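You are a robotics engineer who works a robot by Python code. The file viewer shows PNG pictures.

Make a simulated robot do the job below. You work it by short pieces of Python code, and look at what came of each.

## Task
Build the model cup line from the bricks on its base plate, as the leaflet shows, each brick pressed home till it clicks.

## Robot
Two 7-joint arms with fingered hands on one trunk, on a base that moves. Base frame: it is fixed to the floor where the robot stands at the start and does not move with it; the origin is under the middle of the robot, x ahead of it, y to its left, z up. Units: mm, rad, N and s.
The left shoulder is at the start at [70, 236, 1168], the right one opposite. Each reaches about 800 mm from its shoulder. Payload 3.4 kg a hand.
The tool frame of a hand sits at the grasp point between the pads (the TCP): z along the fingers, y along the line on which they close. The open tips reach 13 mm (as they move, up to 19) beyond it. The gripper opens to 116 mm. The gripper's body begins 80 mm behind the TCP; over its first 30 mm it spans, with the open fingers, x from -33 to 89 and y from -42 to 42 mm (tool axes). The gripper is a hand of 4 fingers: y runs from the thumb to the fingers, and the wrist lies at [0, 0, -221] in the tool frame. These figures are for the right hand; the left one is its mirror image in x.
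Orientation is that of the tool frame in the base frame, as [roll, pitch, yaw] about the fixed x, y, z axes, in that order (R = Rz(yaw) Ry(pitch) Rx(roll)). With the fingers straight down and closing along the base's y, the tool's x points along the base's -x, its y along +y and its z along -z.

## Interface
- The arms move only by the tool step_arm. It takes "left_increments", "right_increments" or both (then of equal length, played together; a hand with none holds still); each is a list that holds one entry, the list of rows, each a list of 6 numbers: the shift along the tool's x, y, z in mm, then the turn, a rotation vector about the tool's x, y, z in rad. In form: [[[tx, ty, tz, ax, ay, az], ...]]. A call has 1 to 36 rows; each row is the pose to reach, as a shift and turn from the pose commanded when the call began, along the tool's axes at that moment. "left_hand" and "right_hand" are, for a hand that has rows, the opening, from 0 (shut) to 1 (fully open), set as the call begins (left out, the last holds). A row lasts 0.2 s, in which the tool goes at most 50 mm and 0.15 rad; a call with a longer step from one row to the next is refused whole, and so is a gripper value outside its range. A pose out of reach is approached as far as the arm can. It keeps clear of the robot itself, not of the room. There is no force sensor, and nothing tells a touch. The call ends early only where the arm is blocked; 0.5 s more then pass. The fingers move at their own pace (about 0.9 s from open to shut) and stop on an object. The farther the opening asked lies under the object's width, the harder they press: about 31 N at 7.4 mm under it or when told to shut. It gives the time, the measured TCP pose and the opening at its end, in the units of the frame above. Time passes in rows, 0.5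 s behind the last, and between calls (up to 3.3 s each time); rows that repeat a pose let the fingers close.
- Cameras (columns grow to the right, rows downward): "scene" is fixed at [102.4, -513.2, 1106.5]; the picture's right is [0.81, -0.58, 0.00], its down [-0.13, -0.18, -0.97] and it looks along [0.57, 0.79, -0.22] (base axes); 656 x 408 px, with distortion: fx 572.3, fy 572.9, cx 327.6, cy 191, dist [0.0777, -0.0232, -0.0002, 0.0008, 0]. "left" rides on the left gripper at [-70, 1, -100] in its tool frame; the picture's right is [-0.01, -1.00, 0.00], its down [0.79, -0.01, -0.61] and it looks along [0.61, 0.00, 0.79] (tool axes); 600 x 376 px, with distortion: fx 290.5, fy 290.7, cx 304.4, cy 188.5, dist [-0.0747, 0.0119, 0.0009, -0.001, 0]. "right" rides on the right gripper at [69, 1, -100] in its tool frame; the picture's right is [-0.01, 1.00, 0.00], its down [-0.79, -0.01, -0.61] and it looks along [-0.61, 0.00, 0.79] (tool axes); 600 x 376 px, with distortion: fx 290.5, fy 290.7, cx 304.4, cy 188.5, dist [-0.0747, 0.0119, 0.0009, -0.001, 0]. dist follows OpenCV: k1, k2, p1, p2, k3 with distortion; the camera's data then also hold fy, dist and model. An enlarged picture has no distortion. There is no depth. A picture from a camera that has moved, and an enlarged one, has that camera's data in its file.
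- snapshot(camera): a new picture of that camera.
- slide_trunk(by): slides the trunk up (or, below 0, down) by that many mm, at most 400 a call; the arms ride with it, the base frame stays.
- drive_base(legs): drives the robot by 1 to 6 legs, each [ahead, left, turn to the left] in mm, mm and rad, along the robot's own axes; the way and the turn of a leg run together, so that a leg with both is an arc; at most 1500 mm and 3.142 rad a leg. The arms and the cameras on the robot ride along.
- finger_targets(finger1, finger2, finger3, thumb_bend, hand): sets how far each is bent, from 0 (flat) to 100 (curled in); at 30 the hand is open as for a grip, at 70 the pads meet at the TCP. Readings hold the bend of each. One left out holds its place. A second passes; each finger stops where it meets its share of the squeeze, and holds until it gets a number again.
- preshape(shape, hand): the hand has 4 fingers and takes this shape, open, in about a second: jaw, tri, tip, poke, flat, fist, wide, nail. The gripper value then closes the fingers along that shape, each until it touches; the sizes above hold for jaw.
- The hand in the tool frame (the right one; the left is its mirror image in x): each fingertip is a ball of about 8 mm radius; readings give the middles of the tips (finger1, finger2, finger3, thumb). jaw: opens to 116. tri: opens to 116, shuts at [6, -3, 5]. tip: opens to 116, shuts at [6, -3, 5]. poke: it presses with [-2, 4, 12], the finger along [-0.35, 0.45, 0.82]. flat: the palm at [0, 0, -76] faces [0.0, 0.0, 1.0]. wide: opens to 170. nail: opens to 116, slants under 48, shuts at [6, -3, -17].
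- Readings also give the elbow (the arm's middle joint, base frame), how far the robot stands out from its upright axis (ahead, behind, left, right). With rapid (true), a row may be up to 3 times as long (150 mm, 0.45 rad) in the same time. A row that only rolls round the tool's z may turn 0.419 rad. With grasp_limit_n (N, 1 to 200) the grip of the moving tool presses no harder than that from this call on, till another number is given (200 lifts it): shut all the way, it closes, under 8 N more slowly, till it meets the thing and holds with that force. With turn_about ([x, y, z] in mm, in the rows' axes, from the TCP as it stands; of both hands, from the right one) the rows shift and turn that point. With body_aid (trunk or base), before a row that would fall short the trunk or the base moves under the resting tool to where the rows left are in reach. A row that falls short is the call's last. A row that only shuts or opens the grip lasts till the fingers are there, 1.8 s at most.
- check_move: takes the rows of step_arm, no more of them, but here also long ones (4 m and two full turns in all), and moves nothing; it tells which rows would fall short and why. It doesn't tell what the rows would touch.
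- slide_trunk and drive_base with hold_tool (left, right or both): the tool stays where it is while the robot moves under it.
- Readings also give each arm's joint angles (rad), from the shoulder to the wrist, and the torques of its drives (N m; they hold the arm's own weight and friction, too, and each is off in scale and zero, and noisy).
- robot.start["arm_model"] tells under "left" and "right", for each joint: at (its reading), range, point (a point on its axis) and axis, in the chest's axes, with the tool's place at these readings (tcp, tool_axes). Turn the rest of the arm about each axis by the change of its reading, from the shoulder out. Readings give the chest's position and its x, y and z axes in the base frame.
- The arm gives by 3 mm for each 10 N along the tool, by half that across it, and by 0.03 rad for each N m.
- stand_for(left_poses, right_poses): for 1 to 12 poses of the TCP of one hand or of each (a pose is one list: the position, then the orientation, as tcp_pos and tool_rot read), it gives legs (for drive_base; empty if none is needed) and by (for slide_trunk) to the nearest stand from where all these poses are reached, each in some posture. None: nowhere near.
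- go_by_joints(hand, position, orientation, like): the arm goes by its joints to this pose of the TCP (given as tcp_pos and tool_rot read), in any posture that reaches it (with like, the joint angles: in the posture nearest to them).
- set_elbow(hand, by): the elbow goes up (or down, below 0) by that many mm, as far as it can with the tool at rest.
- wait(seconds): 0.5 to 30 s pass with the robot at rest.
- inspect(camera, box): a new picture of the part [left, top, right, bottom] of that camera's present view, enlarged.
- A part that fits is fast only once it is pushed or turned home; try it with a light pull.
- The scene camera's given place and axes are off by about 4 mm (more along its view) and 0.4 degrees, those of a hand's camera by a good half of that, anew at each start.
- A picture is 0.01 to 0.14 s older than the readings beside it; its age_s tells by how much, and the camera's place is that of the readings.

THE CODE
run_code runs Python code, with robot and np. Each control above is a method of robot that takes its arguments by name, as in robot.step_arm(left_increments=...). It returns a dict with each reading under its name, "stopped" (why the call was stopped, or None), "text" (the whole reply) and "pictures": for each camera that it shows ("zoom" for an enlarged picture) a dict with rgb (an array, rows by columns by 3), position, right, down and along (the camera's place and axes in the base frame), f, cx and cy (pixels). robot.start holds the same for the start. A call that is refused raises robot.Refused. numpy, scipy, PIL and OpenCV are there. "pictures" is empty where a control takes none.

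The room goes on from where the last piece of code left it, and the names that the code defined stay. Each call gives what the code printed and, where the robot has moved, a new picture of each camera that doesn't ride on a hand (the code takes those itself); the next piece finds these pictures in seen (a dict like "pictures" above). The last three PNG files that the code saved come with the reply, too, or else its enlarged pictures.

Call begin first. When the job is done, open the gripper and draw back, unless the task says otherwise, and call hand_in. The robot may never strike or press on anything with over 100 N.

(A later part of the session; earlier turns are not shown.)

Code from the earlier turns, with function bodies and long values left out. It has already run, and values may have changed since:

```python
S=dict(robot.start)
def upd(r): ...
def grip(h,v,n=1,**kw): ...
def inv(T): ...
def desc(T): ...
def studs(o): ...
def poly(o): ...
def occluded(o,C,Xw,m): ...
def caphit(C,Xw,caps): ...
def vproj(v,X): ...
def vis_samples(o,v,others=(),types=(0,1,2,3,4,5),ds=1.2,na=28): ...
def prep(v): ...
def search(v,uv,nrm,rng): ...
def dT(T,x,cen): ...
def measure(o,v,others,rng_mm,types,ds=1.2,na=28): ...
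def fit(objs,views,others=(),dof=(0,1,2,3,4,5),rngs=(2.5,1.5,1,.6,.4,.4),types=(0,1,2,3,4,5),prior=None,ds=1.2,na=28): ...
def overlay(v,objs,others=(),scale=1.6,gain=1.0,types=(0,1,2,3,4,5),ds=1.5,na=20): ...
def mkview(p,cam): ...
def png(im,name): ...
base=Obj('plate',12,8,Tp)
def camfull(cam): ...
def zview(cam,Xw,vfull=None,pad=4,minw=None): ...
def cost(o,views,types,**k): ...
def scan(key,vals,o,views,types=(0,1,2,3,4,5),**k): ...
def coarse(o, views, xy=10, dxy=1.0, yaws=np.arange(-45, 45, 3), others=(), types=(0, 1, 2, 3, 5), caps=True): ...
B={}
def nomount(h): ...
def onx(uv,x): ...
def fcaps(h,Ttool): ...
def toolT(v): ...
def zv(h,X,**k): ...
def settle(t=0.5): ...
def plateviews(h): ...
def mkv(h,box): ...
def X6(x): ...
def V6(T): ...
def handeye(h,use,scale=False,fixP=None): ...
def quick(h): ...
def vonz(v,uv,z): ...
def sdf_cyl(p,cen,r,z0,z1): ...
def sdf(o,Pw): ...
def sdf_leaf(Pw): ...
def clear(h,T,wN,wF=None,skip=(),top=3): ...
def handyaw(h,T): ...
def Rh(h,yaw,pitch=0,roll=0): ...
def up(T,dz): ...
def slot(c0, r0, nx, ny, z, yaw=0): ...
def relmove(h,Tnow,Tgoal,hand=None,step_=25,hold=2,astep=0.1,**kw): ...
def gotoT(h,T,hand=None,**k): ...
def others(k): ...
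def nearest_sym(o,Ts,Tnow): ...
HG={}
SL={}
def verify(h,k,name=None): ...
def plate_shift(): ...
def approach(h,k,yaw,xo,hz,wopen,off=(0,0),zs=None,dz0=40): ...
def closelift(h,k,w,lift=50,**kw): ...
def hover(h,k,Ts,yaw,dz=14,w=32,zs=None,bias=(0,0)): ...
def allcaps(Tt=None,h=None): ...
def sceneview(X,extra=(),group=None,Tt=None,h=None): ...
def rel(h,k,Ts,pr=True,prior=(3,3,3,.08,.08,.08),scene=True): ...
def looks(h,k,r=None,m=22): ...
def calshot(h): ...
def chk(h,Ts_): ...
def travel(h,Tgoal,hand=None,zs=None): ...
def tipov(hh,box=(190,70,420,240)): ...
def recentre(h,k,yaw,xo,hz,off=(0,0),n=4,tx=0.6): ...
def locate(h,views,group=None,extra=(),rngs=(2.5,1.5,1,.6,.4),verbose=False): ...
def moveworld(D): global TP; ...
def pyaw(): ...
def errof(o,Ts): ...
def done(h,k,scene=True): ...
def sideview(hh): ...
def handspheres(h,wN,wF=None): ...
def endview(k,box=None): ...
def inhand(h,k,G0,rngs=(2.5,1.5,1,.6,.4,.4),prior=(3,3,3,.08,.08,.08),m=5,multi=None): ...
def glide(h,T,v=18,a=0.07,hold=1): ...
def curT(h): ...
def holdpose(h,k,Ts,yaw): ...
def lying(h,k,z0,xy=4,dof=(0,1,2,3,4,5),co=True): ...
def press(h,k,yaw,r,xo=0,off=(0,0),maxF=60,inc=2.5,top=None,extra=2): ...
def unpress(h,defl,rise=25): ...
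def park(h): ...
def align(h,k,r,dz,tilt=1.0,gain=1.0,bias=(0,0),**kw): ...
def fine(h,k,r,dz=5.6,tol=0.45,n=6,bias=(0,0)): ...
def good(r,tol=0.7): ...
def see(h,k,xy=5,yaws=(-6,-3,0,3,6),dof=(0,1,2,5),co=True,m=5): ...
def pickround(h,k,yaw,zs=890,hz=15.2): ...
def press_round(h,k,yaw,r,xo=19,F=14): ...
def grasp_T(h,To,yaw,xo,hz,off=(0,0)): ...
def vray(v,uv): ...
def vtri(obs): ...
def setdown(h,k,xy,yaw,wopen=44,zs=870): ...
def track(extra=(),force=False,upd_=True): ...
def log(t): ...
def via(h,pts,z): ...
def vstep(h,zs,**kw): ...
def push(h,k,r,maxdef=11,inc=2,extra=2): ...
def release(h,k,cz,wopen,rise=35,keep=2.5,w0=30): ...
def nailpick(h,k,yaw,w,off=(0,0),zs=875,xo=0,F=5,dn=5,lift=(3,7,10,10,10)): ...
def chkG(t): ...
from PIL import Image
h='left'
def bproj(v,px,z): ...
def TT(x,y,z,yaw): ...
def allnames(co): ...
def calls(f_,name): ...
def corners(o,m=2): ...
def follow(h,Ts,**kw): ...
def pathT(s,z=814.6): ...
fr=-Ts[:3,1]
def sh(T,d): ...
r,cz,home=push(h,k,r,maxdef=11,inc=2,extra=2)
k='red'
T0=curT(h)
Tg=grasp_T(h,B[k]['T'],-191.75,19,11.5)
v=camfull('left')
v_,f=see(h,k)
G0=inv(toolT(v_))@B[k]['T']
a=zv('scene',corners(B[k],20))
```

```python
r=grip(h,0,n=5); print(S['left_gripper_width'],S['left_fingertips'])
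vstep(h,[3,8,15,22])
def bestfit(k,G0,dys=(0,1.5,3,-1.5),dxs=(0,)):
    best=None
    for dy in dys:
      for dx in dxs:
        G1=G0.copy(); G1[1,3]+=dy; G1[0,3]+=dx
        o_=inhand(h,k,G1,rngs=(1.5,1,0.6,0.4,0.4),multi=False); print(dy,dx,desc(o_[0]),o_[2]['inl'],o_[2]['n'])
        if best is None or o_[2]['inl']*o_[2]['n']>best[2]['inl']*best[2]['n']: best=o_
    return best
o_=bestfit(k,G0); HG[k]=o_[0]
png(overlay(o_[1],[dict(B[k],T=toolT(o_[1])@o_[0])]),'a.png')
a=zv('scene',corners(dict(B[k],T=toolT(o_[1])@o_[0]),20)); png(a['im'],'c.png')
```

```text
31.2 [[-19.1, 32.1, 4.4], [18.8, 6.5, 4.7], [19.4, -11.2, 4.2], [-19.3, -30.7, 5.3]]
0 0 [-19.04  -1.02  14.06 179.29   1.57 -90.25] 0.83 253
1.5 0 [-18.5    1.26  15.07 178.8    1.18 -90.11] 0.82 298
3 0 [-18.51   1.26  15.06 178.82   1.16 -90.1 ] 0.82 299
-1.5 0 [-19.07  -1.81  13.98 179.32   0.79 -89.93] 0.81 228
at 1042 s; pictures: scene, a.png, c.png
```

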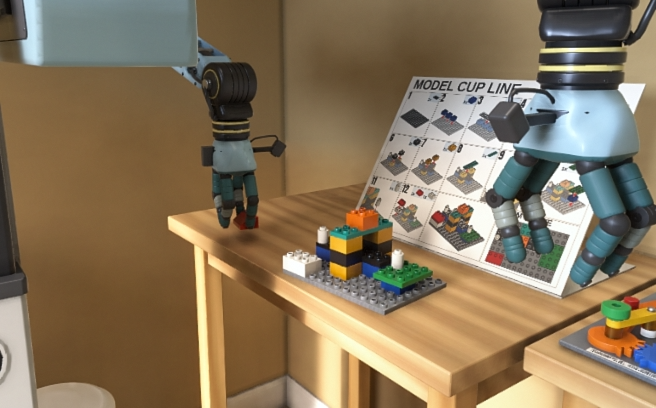

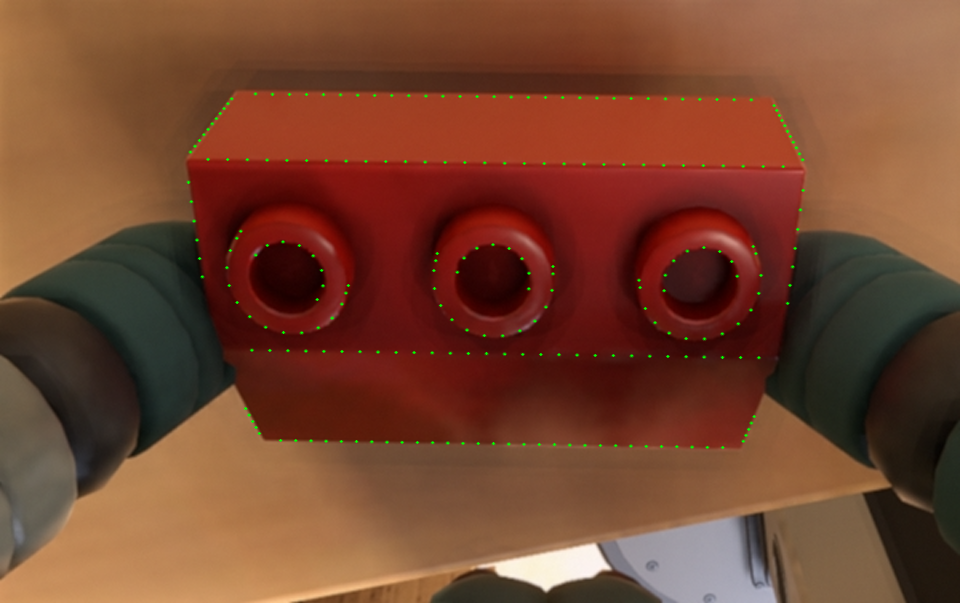

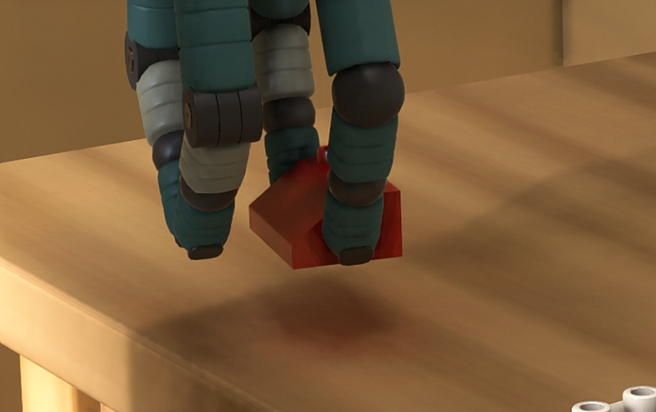

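```python
track()
Ts=slot(0,6,3,2,19.2)
Tt=holdpose(h,k,Ts,-172); print(desc(Tt),desc(SL[k]))
assert abs(desc(SL[k])[5]-desc(Ts)[5])<1
print(clear(h,Tt,46,0), clear(h,Tt,56,56))
print(chk(h,[TT(510,300,900,-185),sh(up(Tt,60),fr*10),sh(up(Tt,14),fr*10),Tt]))
glide(h,TT(510,300,900,-185),v=15,a=0.08)
glide(h,sh(up(Tt,60),fr*12),v=15,a=0.08)
glide(h,sh(up(Tt,16),fr*7),v=10)
r=rel(h,k,SL[k])
looks(h,k,r)
```

```text
plate moved [ 0.   -0.    0.01] 0.86 now [573.94  67.67 -81.83]
[ 497.79  127.92  840.65  178.84    1.18 -171.93] [516.2  132.12 826.     0.     0.   -81.83]
[('white', 4.3), ('teal', 5.0), ('yelA', 5.9)] [('teal', 4.9), ('yelA', 5.9), ('blkB', 7.3)]
every row is in reach
err [-0.66 -7.51 16.14  0.79  0.32  0.27] inhand [-18.81   1.21  15.41 179.64   0.82] mono dz -0.81 q 0.79 389 0.85 654
at 1050 s; pictures: scene, a.png
```

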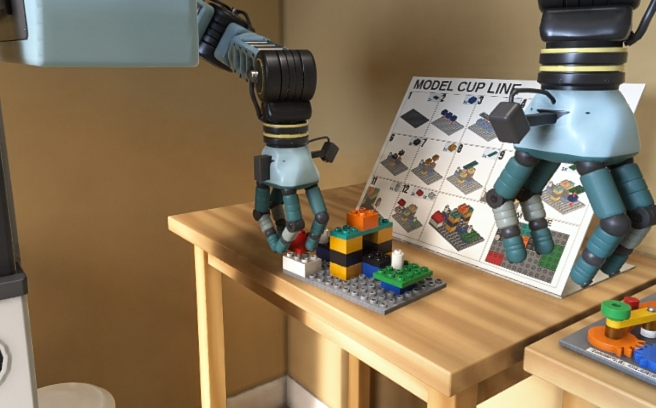

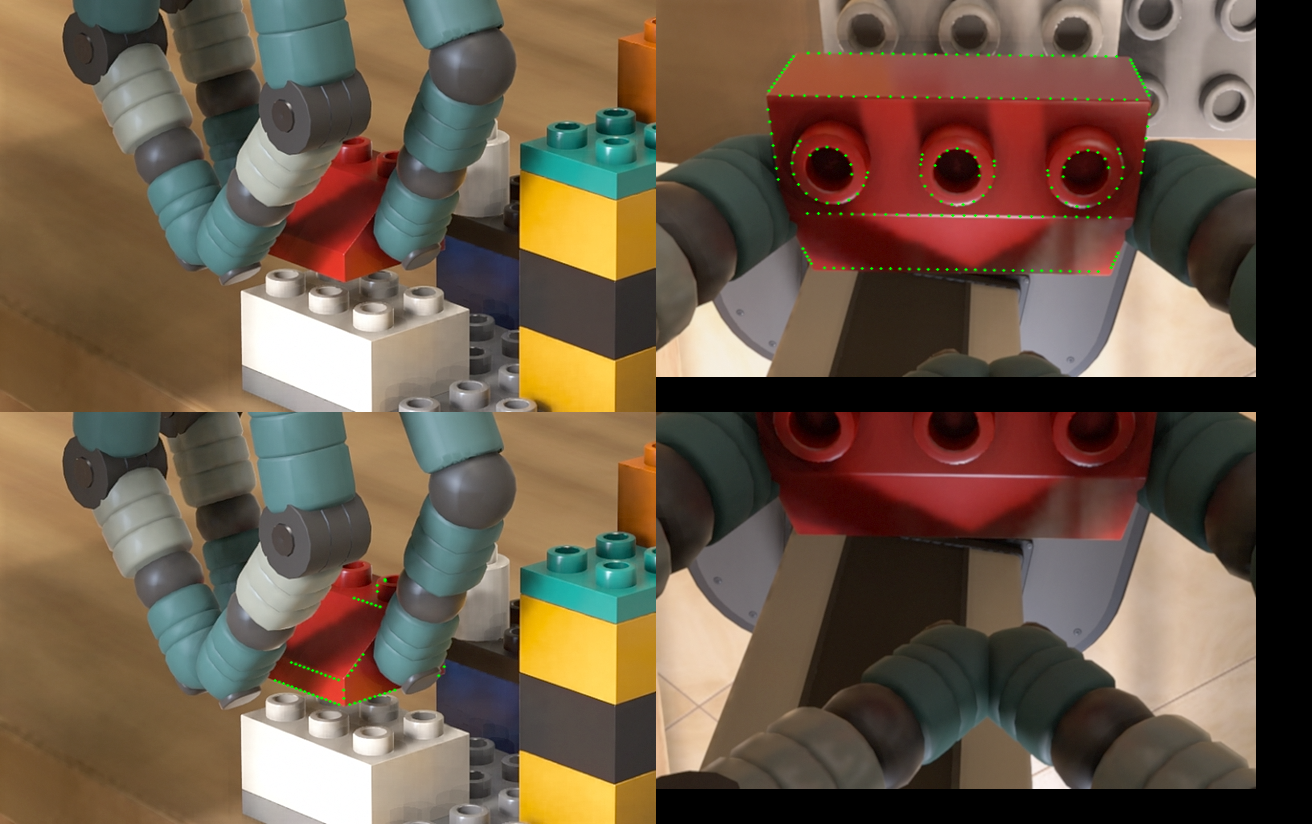

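```python
align(h,k,r,10,bias=(0,-2.0))
r=rel(h,k,SL[k])
align(h,k,r,7.5,bias=(0,-0.5))
r=rel(h,k,SL[k])
r=fine(h,k,r)
print(good(r))
looks(h,k,r)
```

```text
err [ 0.51 -2.05  9.55 -1.06  0.14 -0.12] inhand [-18.33   1.22  15.35 178.53   0.59] mono dz -0.66 q 0.73 401 0.87 614
err [ 0.55 -0.97  7.92 -0.1  -0.03 -0.03] inhand [-18.28   1.26  15.4  178.42   0.54] mono dz -0.82 q 0.75 401 0.88 637
err [-0.18  0.69  5.38 -0.13  0.01  0.03] inhand [-18.36   1.18  15.27 178.48   0.52] mono dz -0.59 q 0.8 383 0.82 532
err [ 0.57 -0.09  5.71 -0.06  1.76  0.24] inhand [-18.34   0.12  15.44 178.53  -1.27] mono dz -0.44 q 0.79 415 0.82 521
err [0.24 0.1  6.06 0.27 0.74 0.18] inhand [-18.34   0.12  15.4  178.5   -1.24] mono dz -0.36 q 0.8 424 0.82 550
True
at 1053 s; pictures: scene, a.png
```

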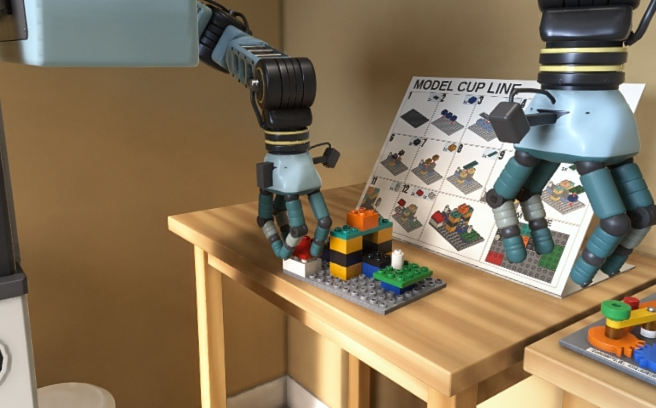

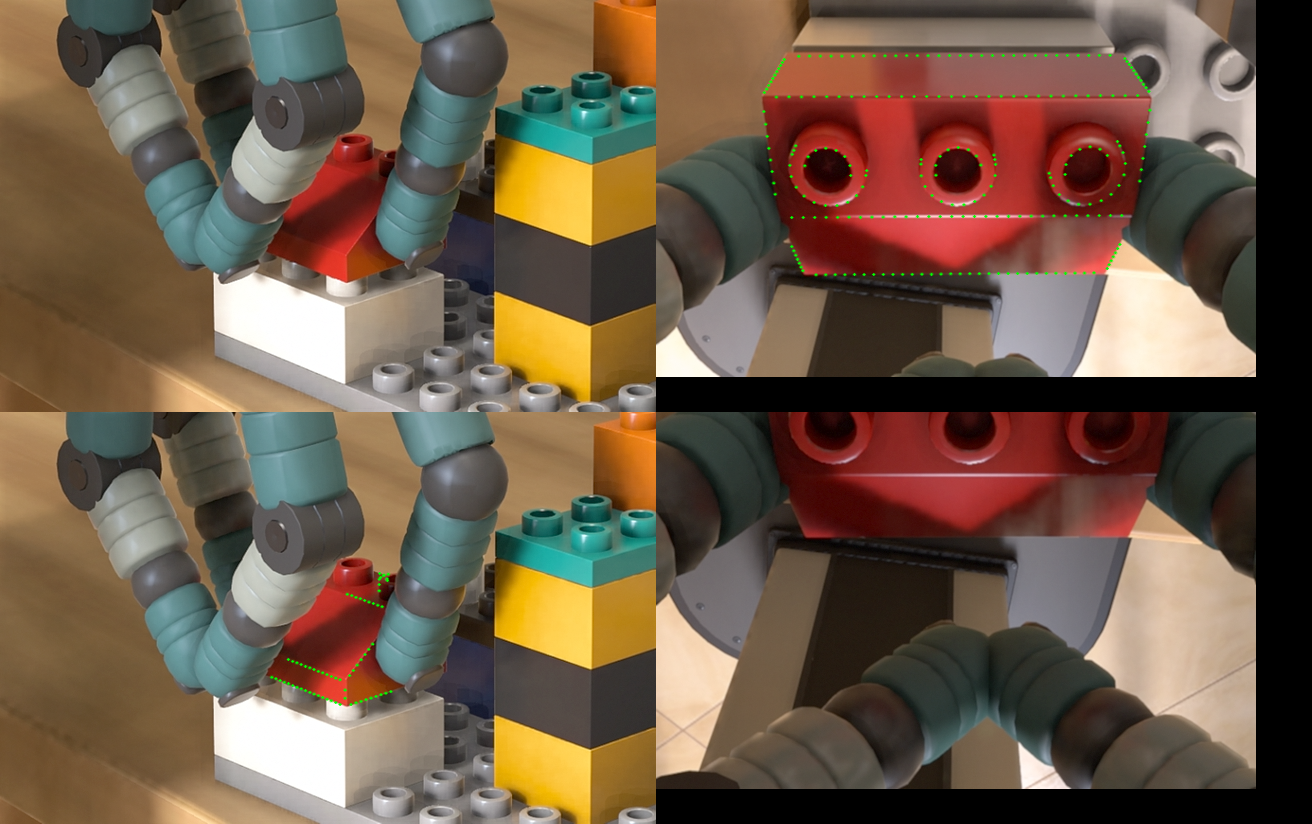

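```python
r,cz,home=push(h,k,r,maxdef=11,inc=2,extra=2)
print(cz,home)
looks(h,k,r)
```

```text
cmd 4.1 err [0.52 0.2  4.77 0.3  0.54 0.17] inhand [-18.4    0.21  15.3  178.57  -1.02] mono dz -0.40 q 0.79 414 0.82 524
cmd 2.1 err [-0.07 -0.48  3.5  -0.3   0.48  0.16] inhand [-18.29   0.24  15.09 177.9   -1.  ] mono dz -0.40 q 0.79 414 0.83 505
cmd 0.1 err [-0.01 -0.42  3.18 -0.01  0.32  0.15] inhand [-18.46   0.26  14.72 178.02  -0.87] mono dz -0.37 q 0.77 413 0.83 502
cmd -1.9 err [-0.02 -0.45  2.97 -0.01  0.3   0.13] inhand [-18.38   0.51  14.37 177.89  -0.83] mono dz -0.32 q 0.79 417 0.85 501
cmd -3.9 err [ 0.02 -0.44  0.79  2.17  0.1   0.1 ] inhand [-18.63   0.68  14.11 179.94  -0.63] mono dz -0.06 q 0.78 409 0.86 515
cmd -5.9 err [-0.03 -0.4   0.13 -0.64  0.38  0.06] inhand [-18.23   0.66  14.03 177.12  -0.91] mono dz -1.67 q 0.8 412 0.86 469
-7.940144607592629 True
at 1057 s; pictures: scene, a.png
```

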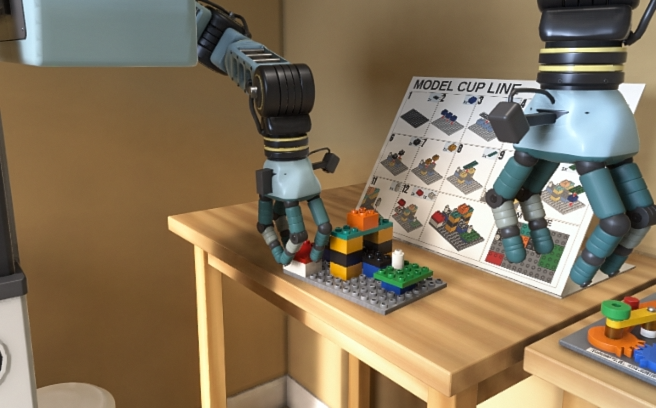

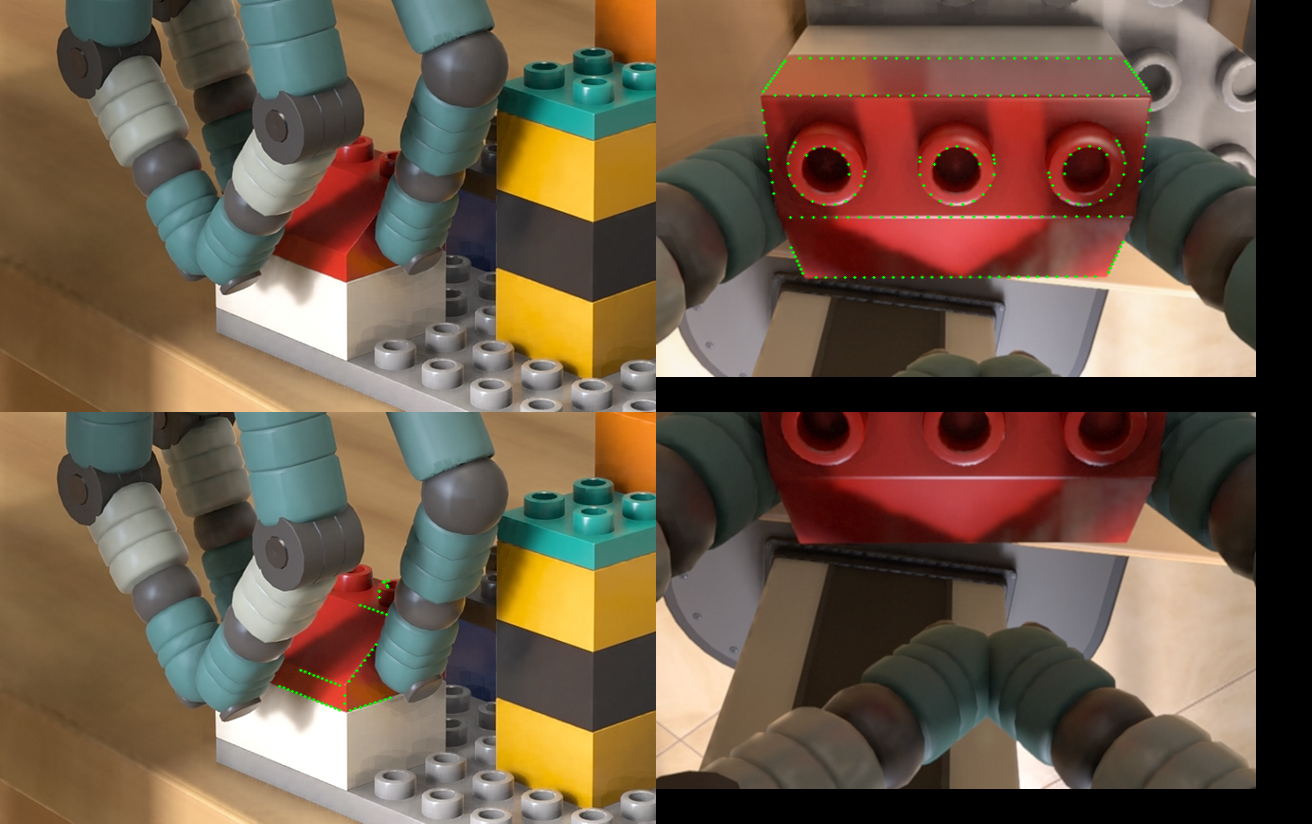

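```python
vstep(h,[-1.5,-1.5]); cz-=1.5
r=rel(h,k,SL[k])
release(h,k,cz+0.6,57,rise=8,w0=46)
T0=curT(h); glide(h,sh(up(T0,35),fr*10),v=8)
print(desc(curT(h)),S['left_gripper_width'])
done(h,k)
```

```text
err [ 0.07  0.01 -0.1   0.01 -0.13  0.11] inhand [-18.63   0.69  13.39 177.51  -0.47] mono dz -0.43 q 0.79 407 0.85 467
[ 489.4   126.9   882.9  -179.56    1.72 -172.06] 56.2
plate moved [0.38 0.23 0.08] 0.86 now [574.22  67.33 -81.75]
verify left red [ 0.08 -0.29  0.27 -0.97  0.06  0.08] 0.75 329
verify scene red [ 0.05 -0.19 -0.12 -0.58 -0.14  0.  ] 0.88 257
at 1064 s; pictures: scene, b.png
```

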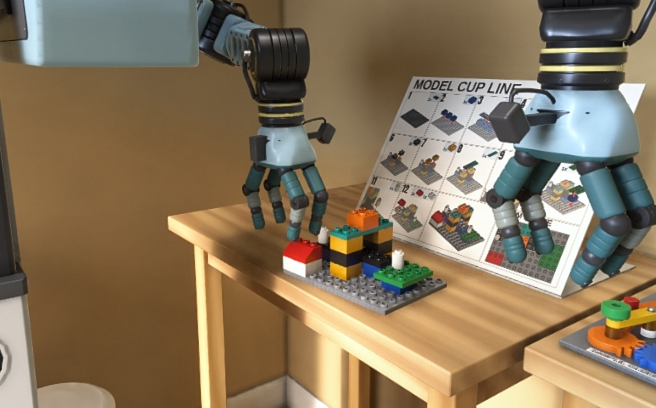

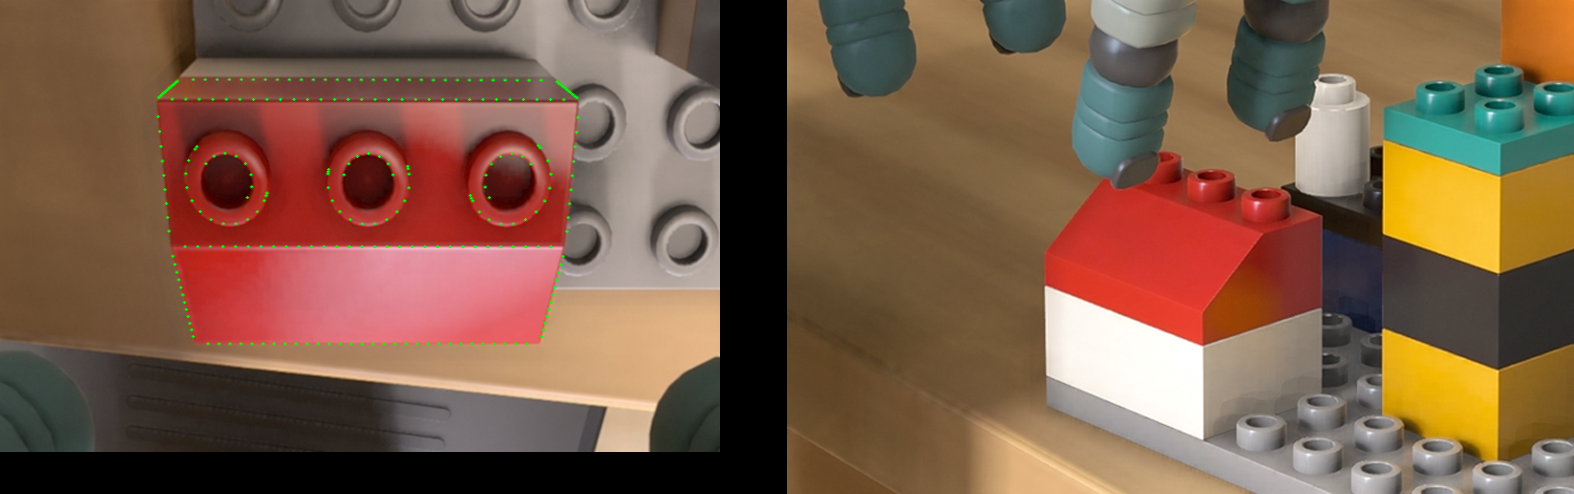

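```python
T0=curT(h); glide(h,up(T0,70),v=20)
glide(h,TT(540,200,990,-120),v=25,a=0.1)
glide(h,TT(570,20,985,-82),v=25,a=0.1)
v=camfull('left'); Image.fromarray(v['im']).resize((1200,752),Image.LANCZOS).save('b.png')
track()
for k_ in B:
    try: verify('scene',k_)
    except Exception as e: print(k_,'not seen',str(e)[:60])
z1=robot.inspect(camera='scene',box=[275,195,455,320])['pictures']['zoom']['rgb']
Image.fromarray(z1).resize((z1.shape[1]*2,z1.shape[0]*2),Image.LANCZOS).save('a.png')
v=camfull('left'); Image.fromarray(v['im']).resize((1200,752),Image.LANCZOS).save('b.png')
```

```text
plate moved [ 0.   -0.01 -0.02] 0.85 now [574.21  67.32 -81.77]
verify scene blueD [ 0.06  0.13  0.16  0.38 -0.16 -0.  ] 0.99 67
verify scene yelC [ 0.06  0.07  0.11  0.2  -0.19 -0.  ] 1.0 112
verify scene blueC [ 0. -0.  0.  0.  0. -0.] 0 0
verify scene yelA [ 0.07 -0.    0.03 -0.01 -0.19 -0.  ] 1.0 148
verify scene white [ 0.01  0.08  0.03  0.23 -0.04 -0.  ] 0.96 158
verify scene r1 [0. 0. 0. 0. 0. 0.] 0 0
verify scene r2 [ 0.55 -0.15 -0.21 -0.44 -1.65  0.  ] 0.96 81
verify scene blkpl [ 0.01 -0.01 -0.16 -0.09 -0.07 -0.  ] 0.75 303
verify scene orange [ 0.15 -0.01 -0.01 -0.02 -0.46 -0.  ] 0.88 252
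verify scene yelD [-0.07 -0.04 -0.01 -0.11  0.21 -0.  ] 1.0 104
verify scene blkB [ 0.01  0.04  0.09  0.12 -0.02 -0.  ] 1.0 147
verify scene green [-0.01 -0.02 -0.05 -0.16  0.12 -0.  ] 0.92 494
verify scene r3 [ 0.27 -0.4   0.   -1.21 -0.79 -0.  ] 0.92 83
verify scene blkA [-0.02 -0.03  0.   -0.08  0.05 -0.  ] 0.99 82
verify scene blueA [ 0.03  0.08  0.08  0.23 -0.08 -0.  ] 0.81 16
verify scene red [ 0.06 -0.22 -0.13 -0.65 -0.18  0.  ] 0.82 300
verify scene teal [ 0.05 -0.01 -0.06 -0.12 -0.41  0.  ] 0.87 376
verify scene blueB [ 0.24  0.    0.14  0.   -0.7   0.  ] 0.95 45
verify scene yelB [ 1.06  0.04 -0.85  0.13 -3.15 -0.  ] 1.0 18
at 1071 s; pictures: scene, a.png, b.png
```

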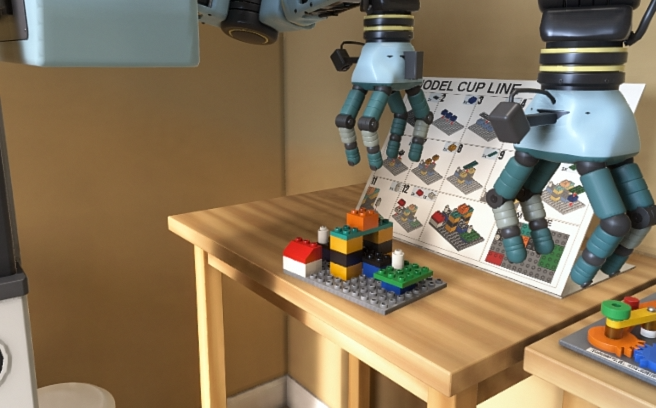

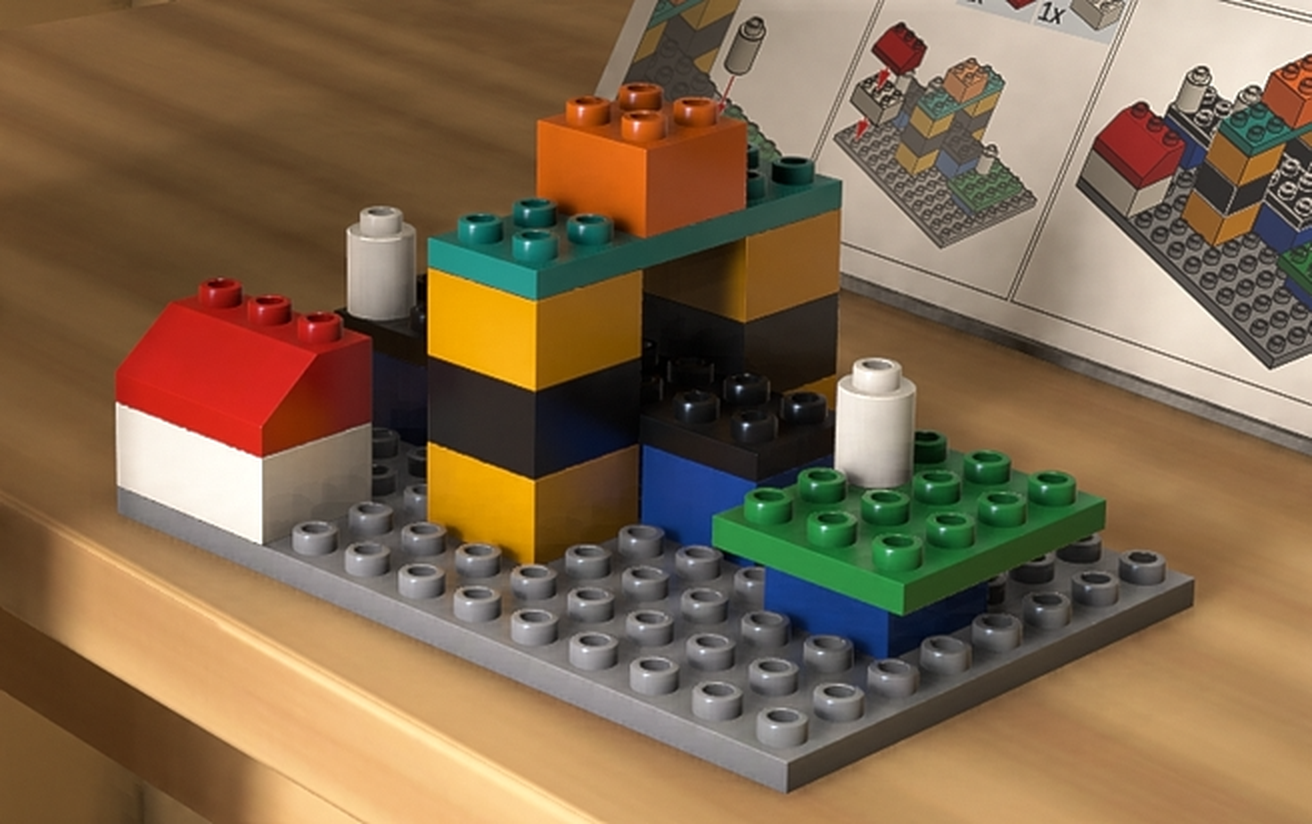

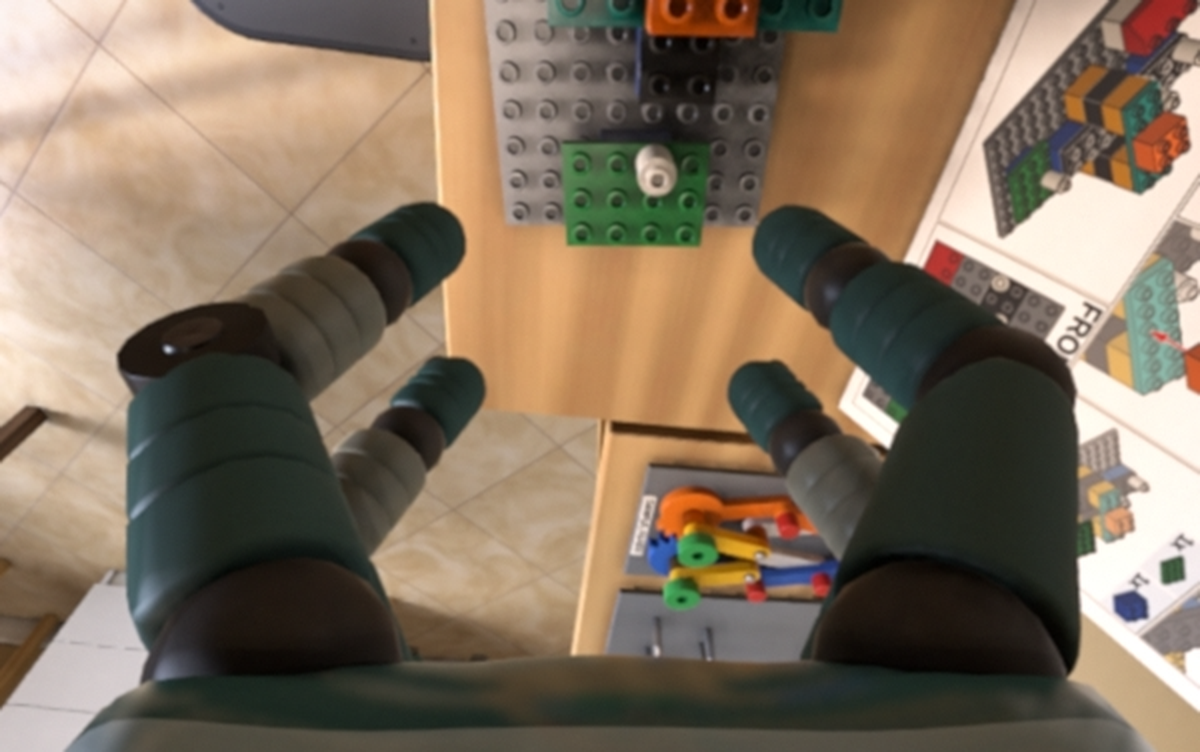

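```python
glide(h,TT(560,150,985,-82),v=25)
grip(h,1,n=1)
v=camfull('left'); a=zv('left',corners(dict(base,T=up(base['T'],30)),25)); 
Image.fromarray(a['im']).resize((1200,754),Image.LANCZOS).save('a.png')
glide(h,TT(565,230,900,-82),v=20)
v=camfull('left'); a=zv('left',corners(dict(base,T=up(base['T'],30)),15)); 
Image.fromarray(a['im']).resize((1200,754),Image.LANCZOS).save('b.png')
for k_ in ('r1','r2','blueA','yelB','blkA','yelD','blueC'):
    try: verify('left',k_)
    except Exception as e: print(k_,'not seen',str(e)[:60])
Image.fromarray(a['im']).resize((1200,754),Image.LANCZOS).save('b.png')
```

```text
verify left r1 [-0.77  0.02  1.23  0.3  -1.73  0.  ] 0.9 97
verify left r2 [-0.25 -0.01  0.78  0.07 -1.33  0.  ] 0.92 104
verify left blueA [-0.65  0.03  0.3  -0.26  1.54 -0.27] 0.98 85
verify left yelB [ 0.15  0.69  0.01  1.19 -0.34  1.47] 1.0 52
verify left blkA [ 0.46  0.17 -0.09  0.15 -0.37  0.19] 0.98 63
verify left yelD [ 0.04  0.01  0.05  0.08  0.17 -0.02] 0.97 100
verify left blueC [ 0. -0.  0.  0.  0. -0.] 0 0
at 1076 s; pictures: scene, a.png, b.png
```

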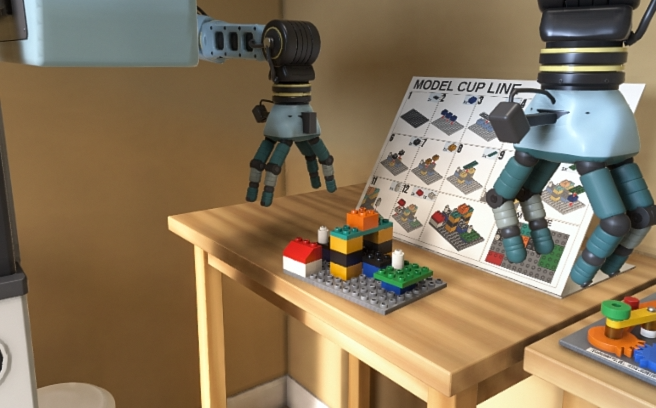

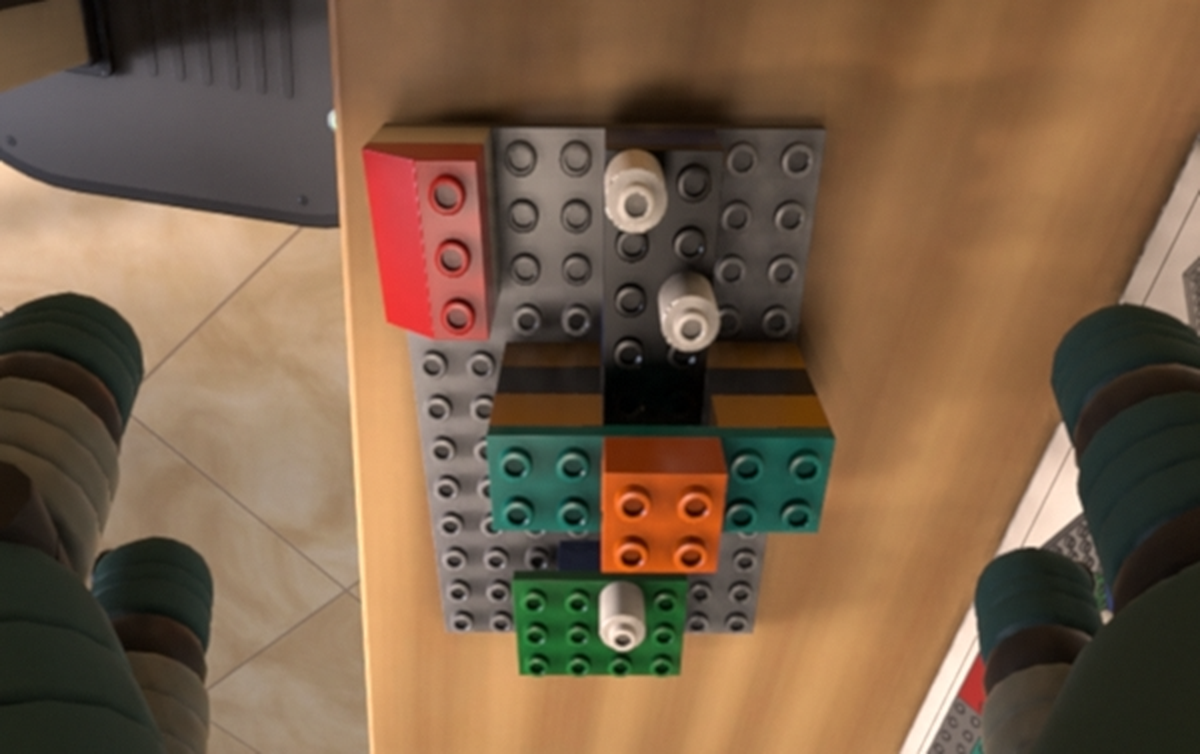

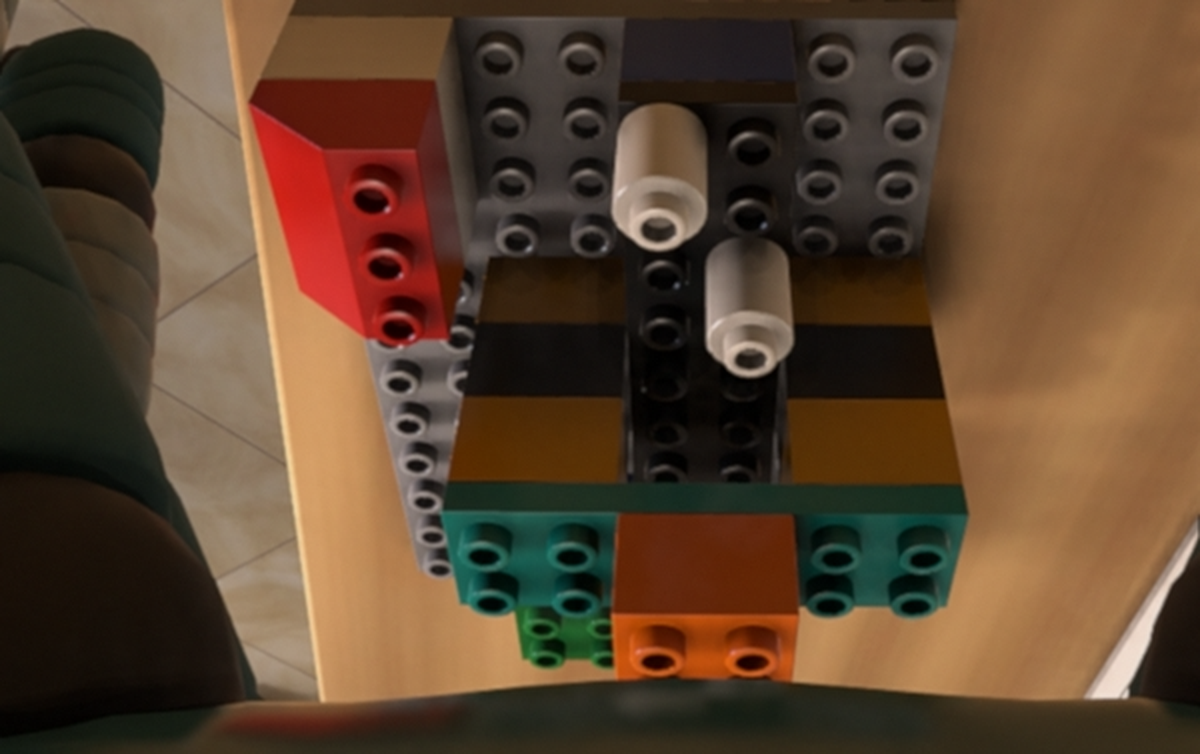

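```python
glide(h,TT(560,300,980,-82),v=25)
glide(h,TT(540,400,1000,-82),v=25)
grip('right',1,n=3)
r=robot.drive_base(legs=[[-60,0,0]]); upd(r); print(r['robot x, y, heading'],r['stopped'],r['left_tcp_pos'],r['right_tcp_pos'],r['left_gripper_width'],r['right_gripper_width'])
r=robot.wait(seconds=3); upd(r)
z1=robot.inspect(camera='scene',box=[275,195,455,320])['pictures']['zoom']['rgb']
Image.fromarray(z1).resize((z1.shape[1]*2,z1.shape[0]*2),Image.LANCZOS).save('a.png')
```

```text
[162.0, 143.8, -0.001] None [481.3, 401.7, 998.6] [460.6, -259.4, 943.8] 115.0 116.0
at 1087 s; pictures: scene, a.png
```

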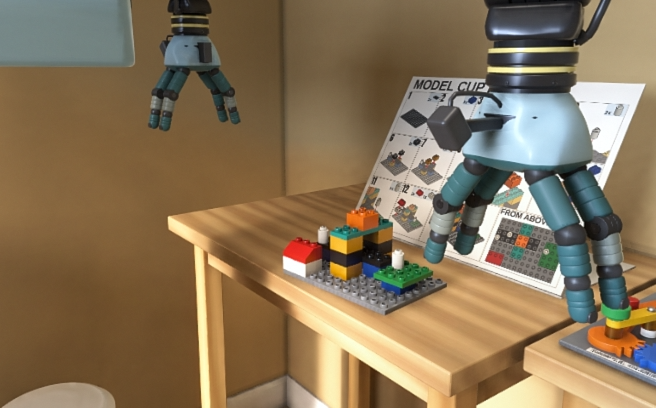

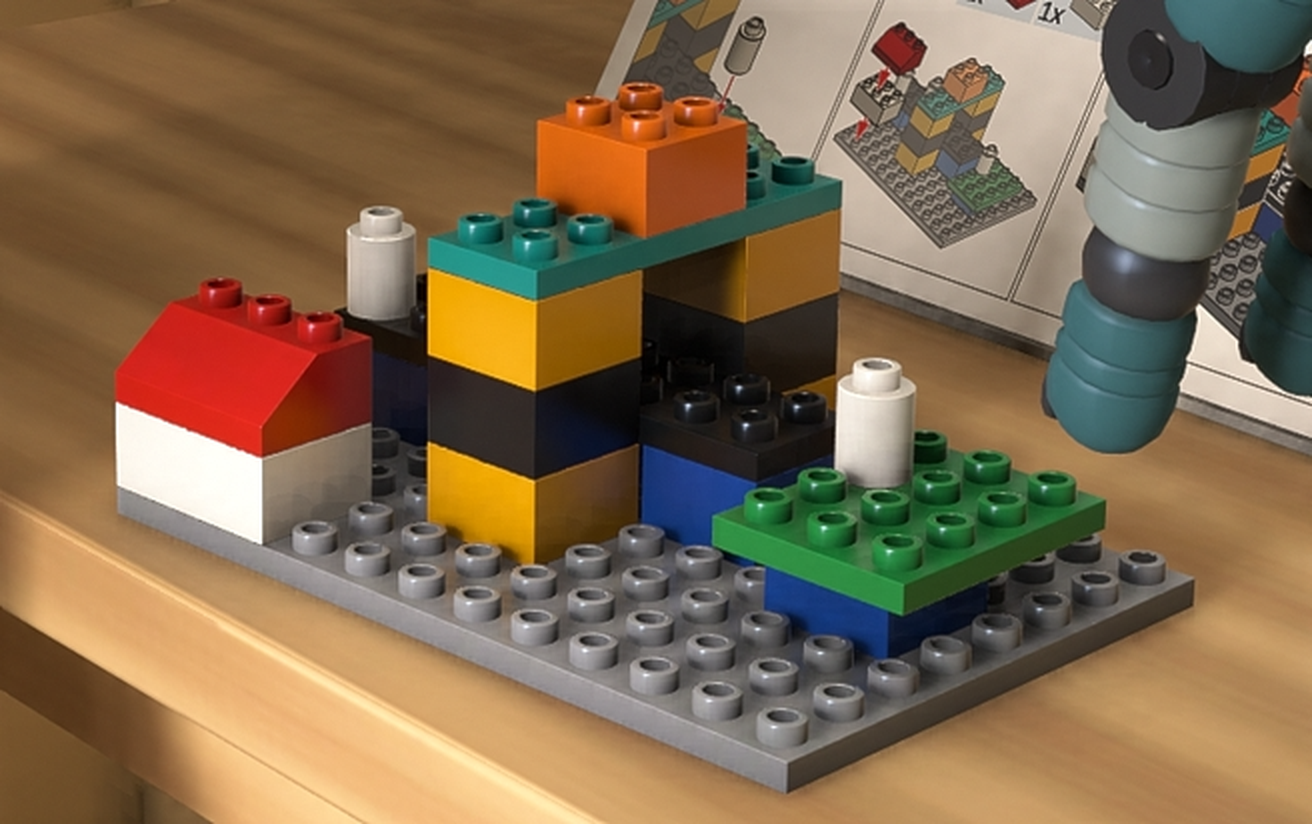

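Request:
hand_in()

```text
Handed in.
```

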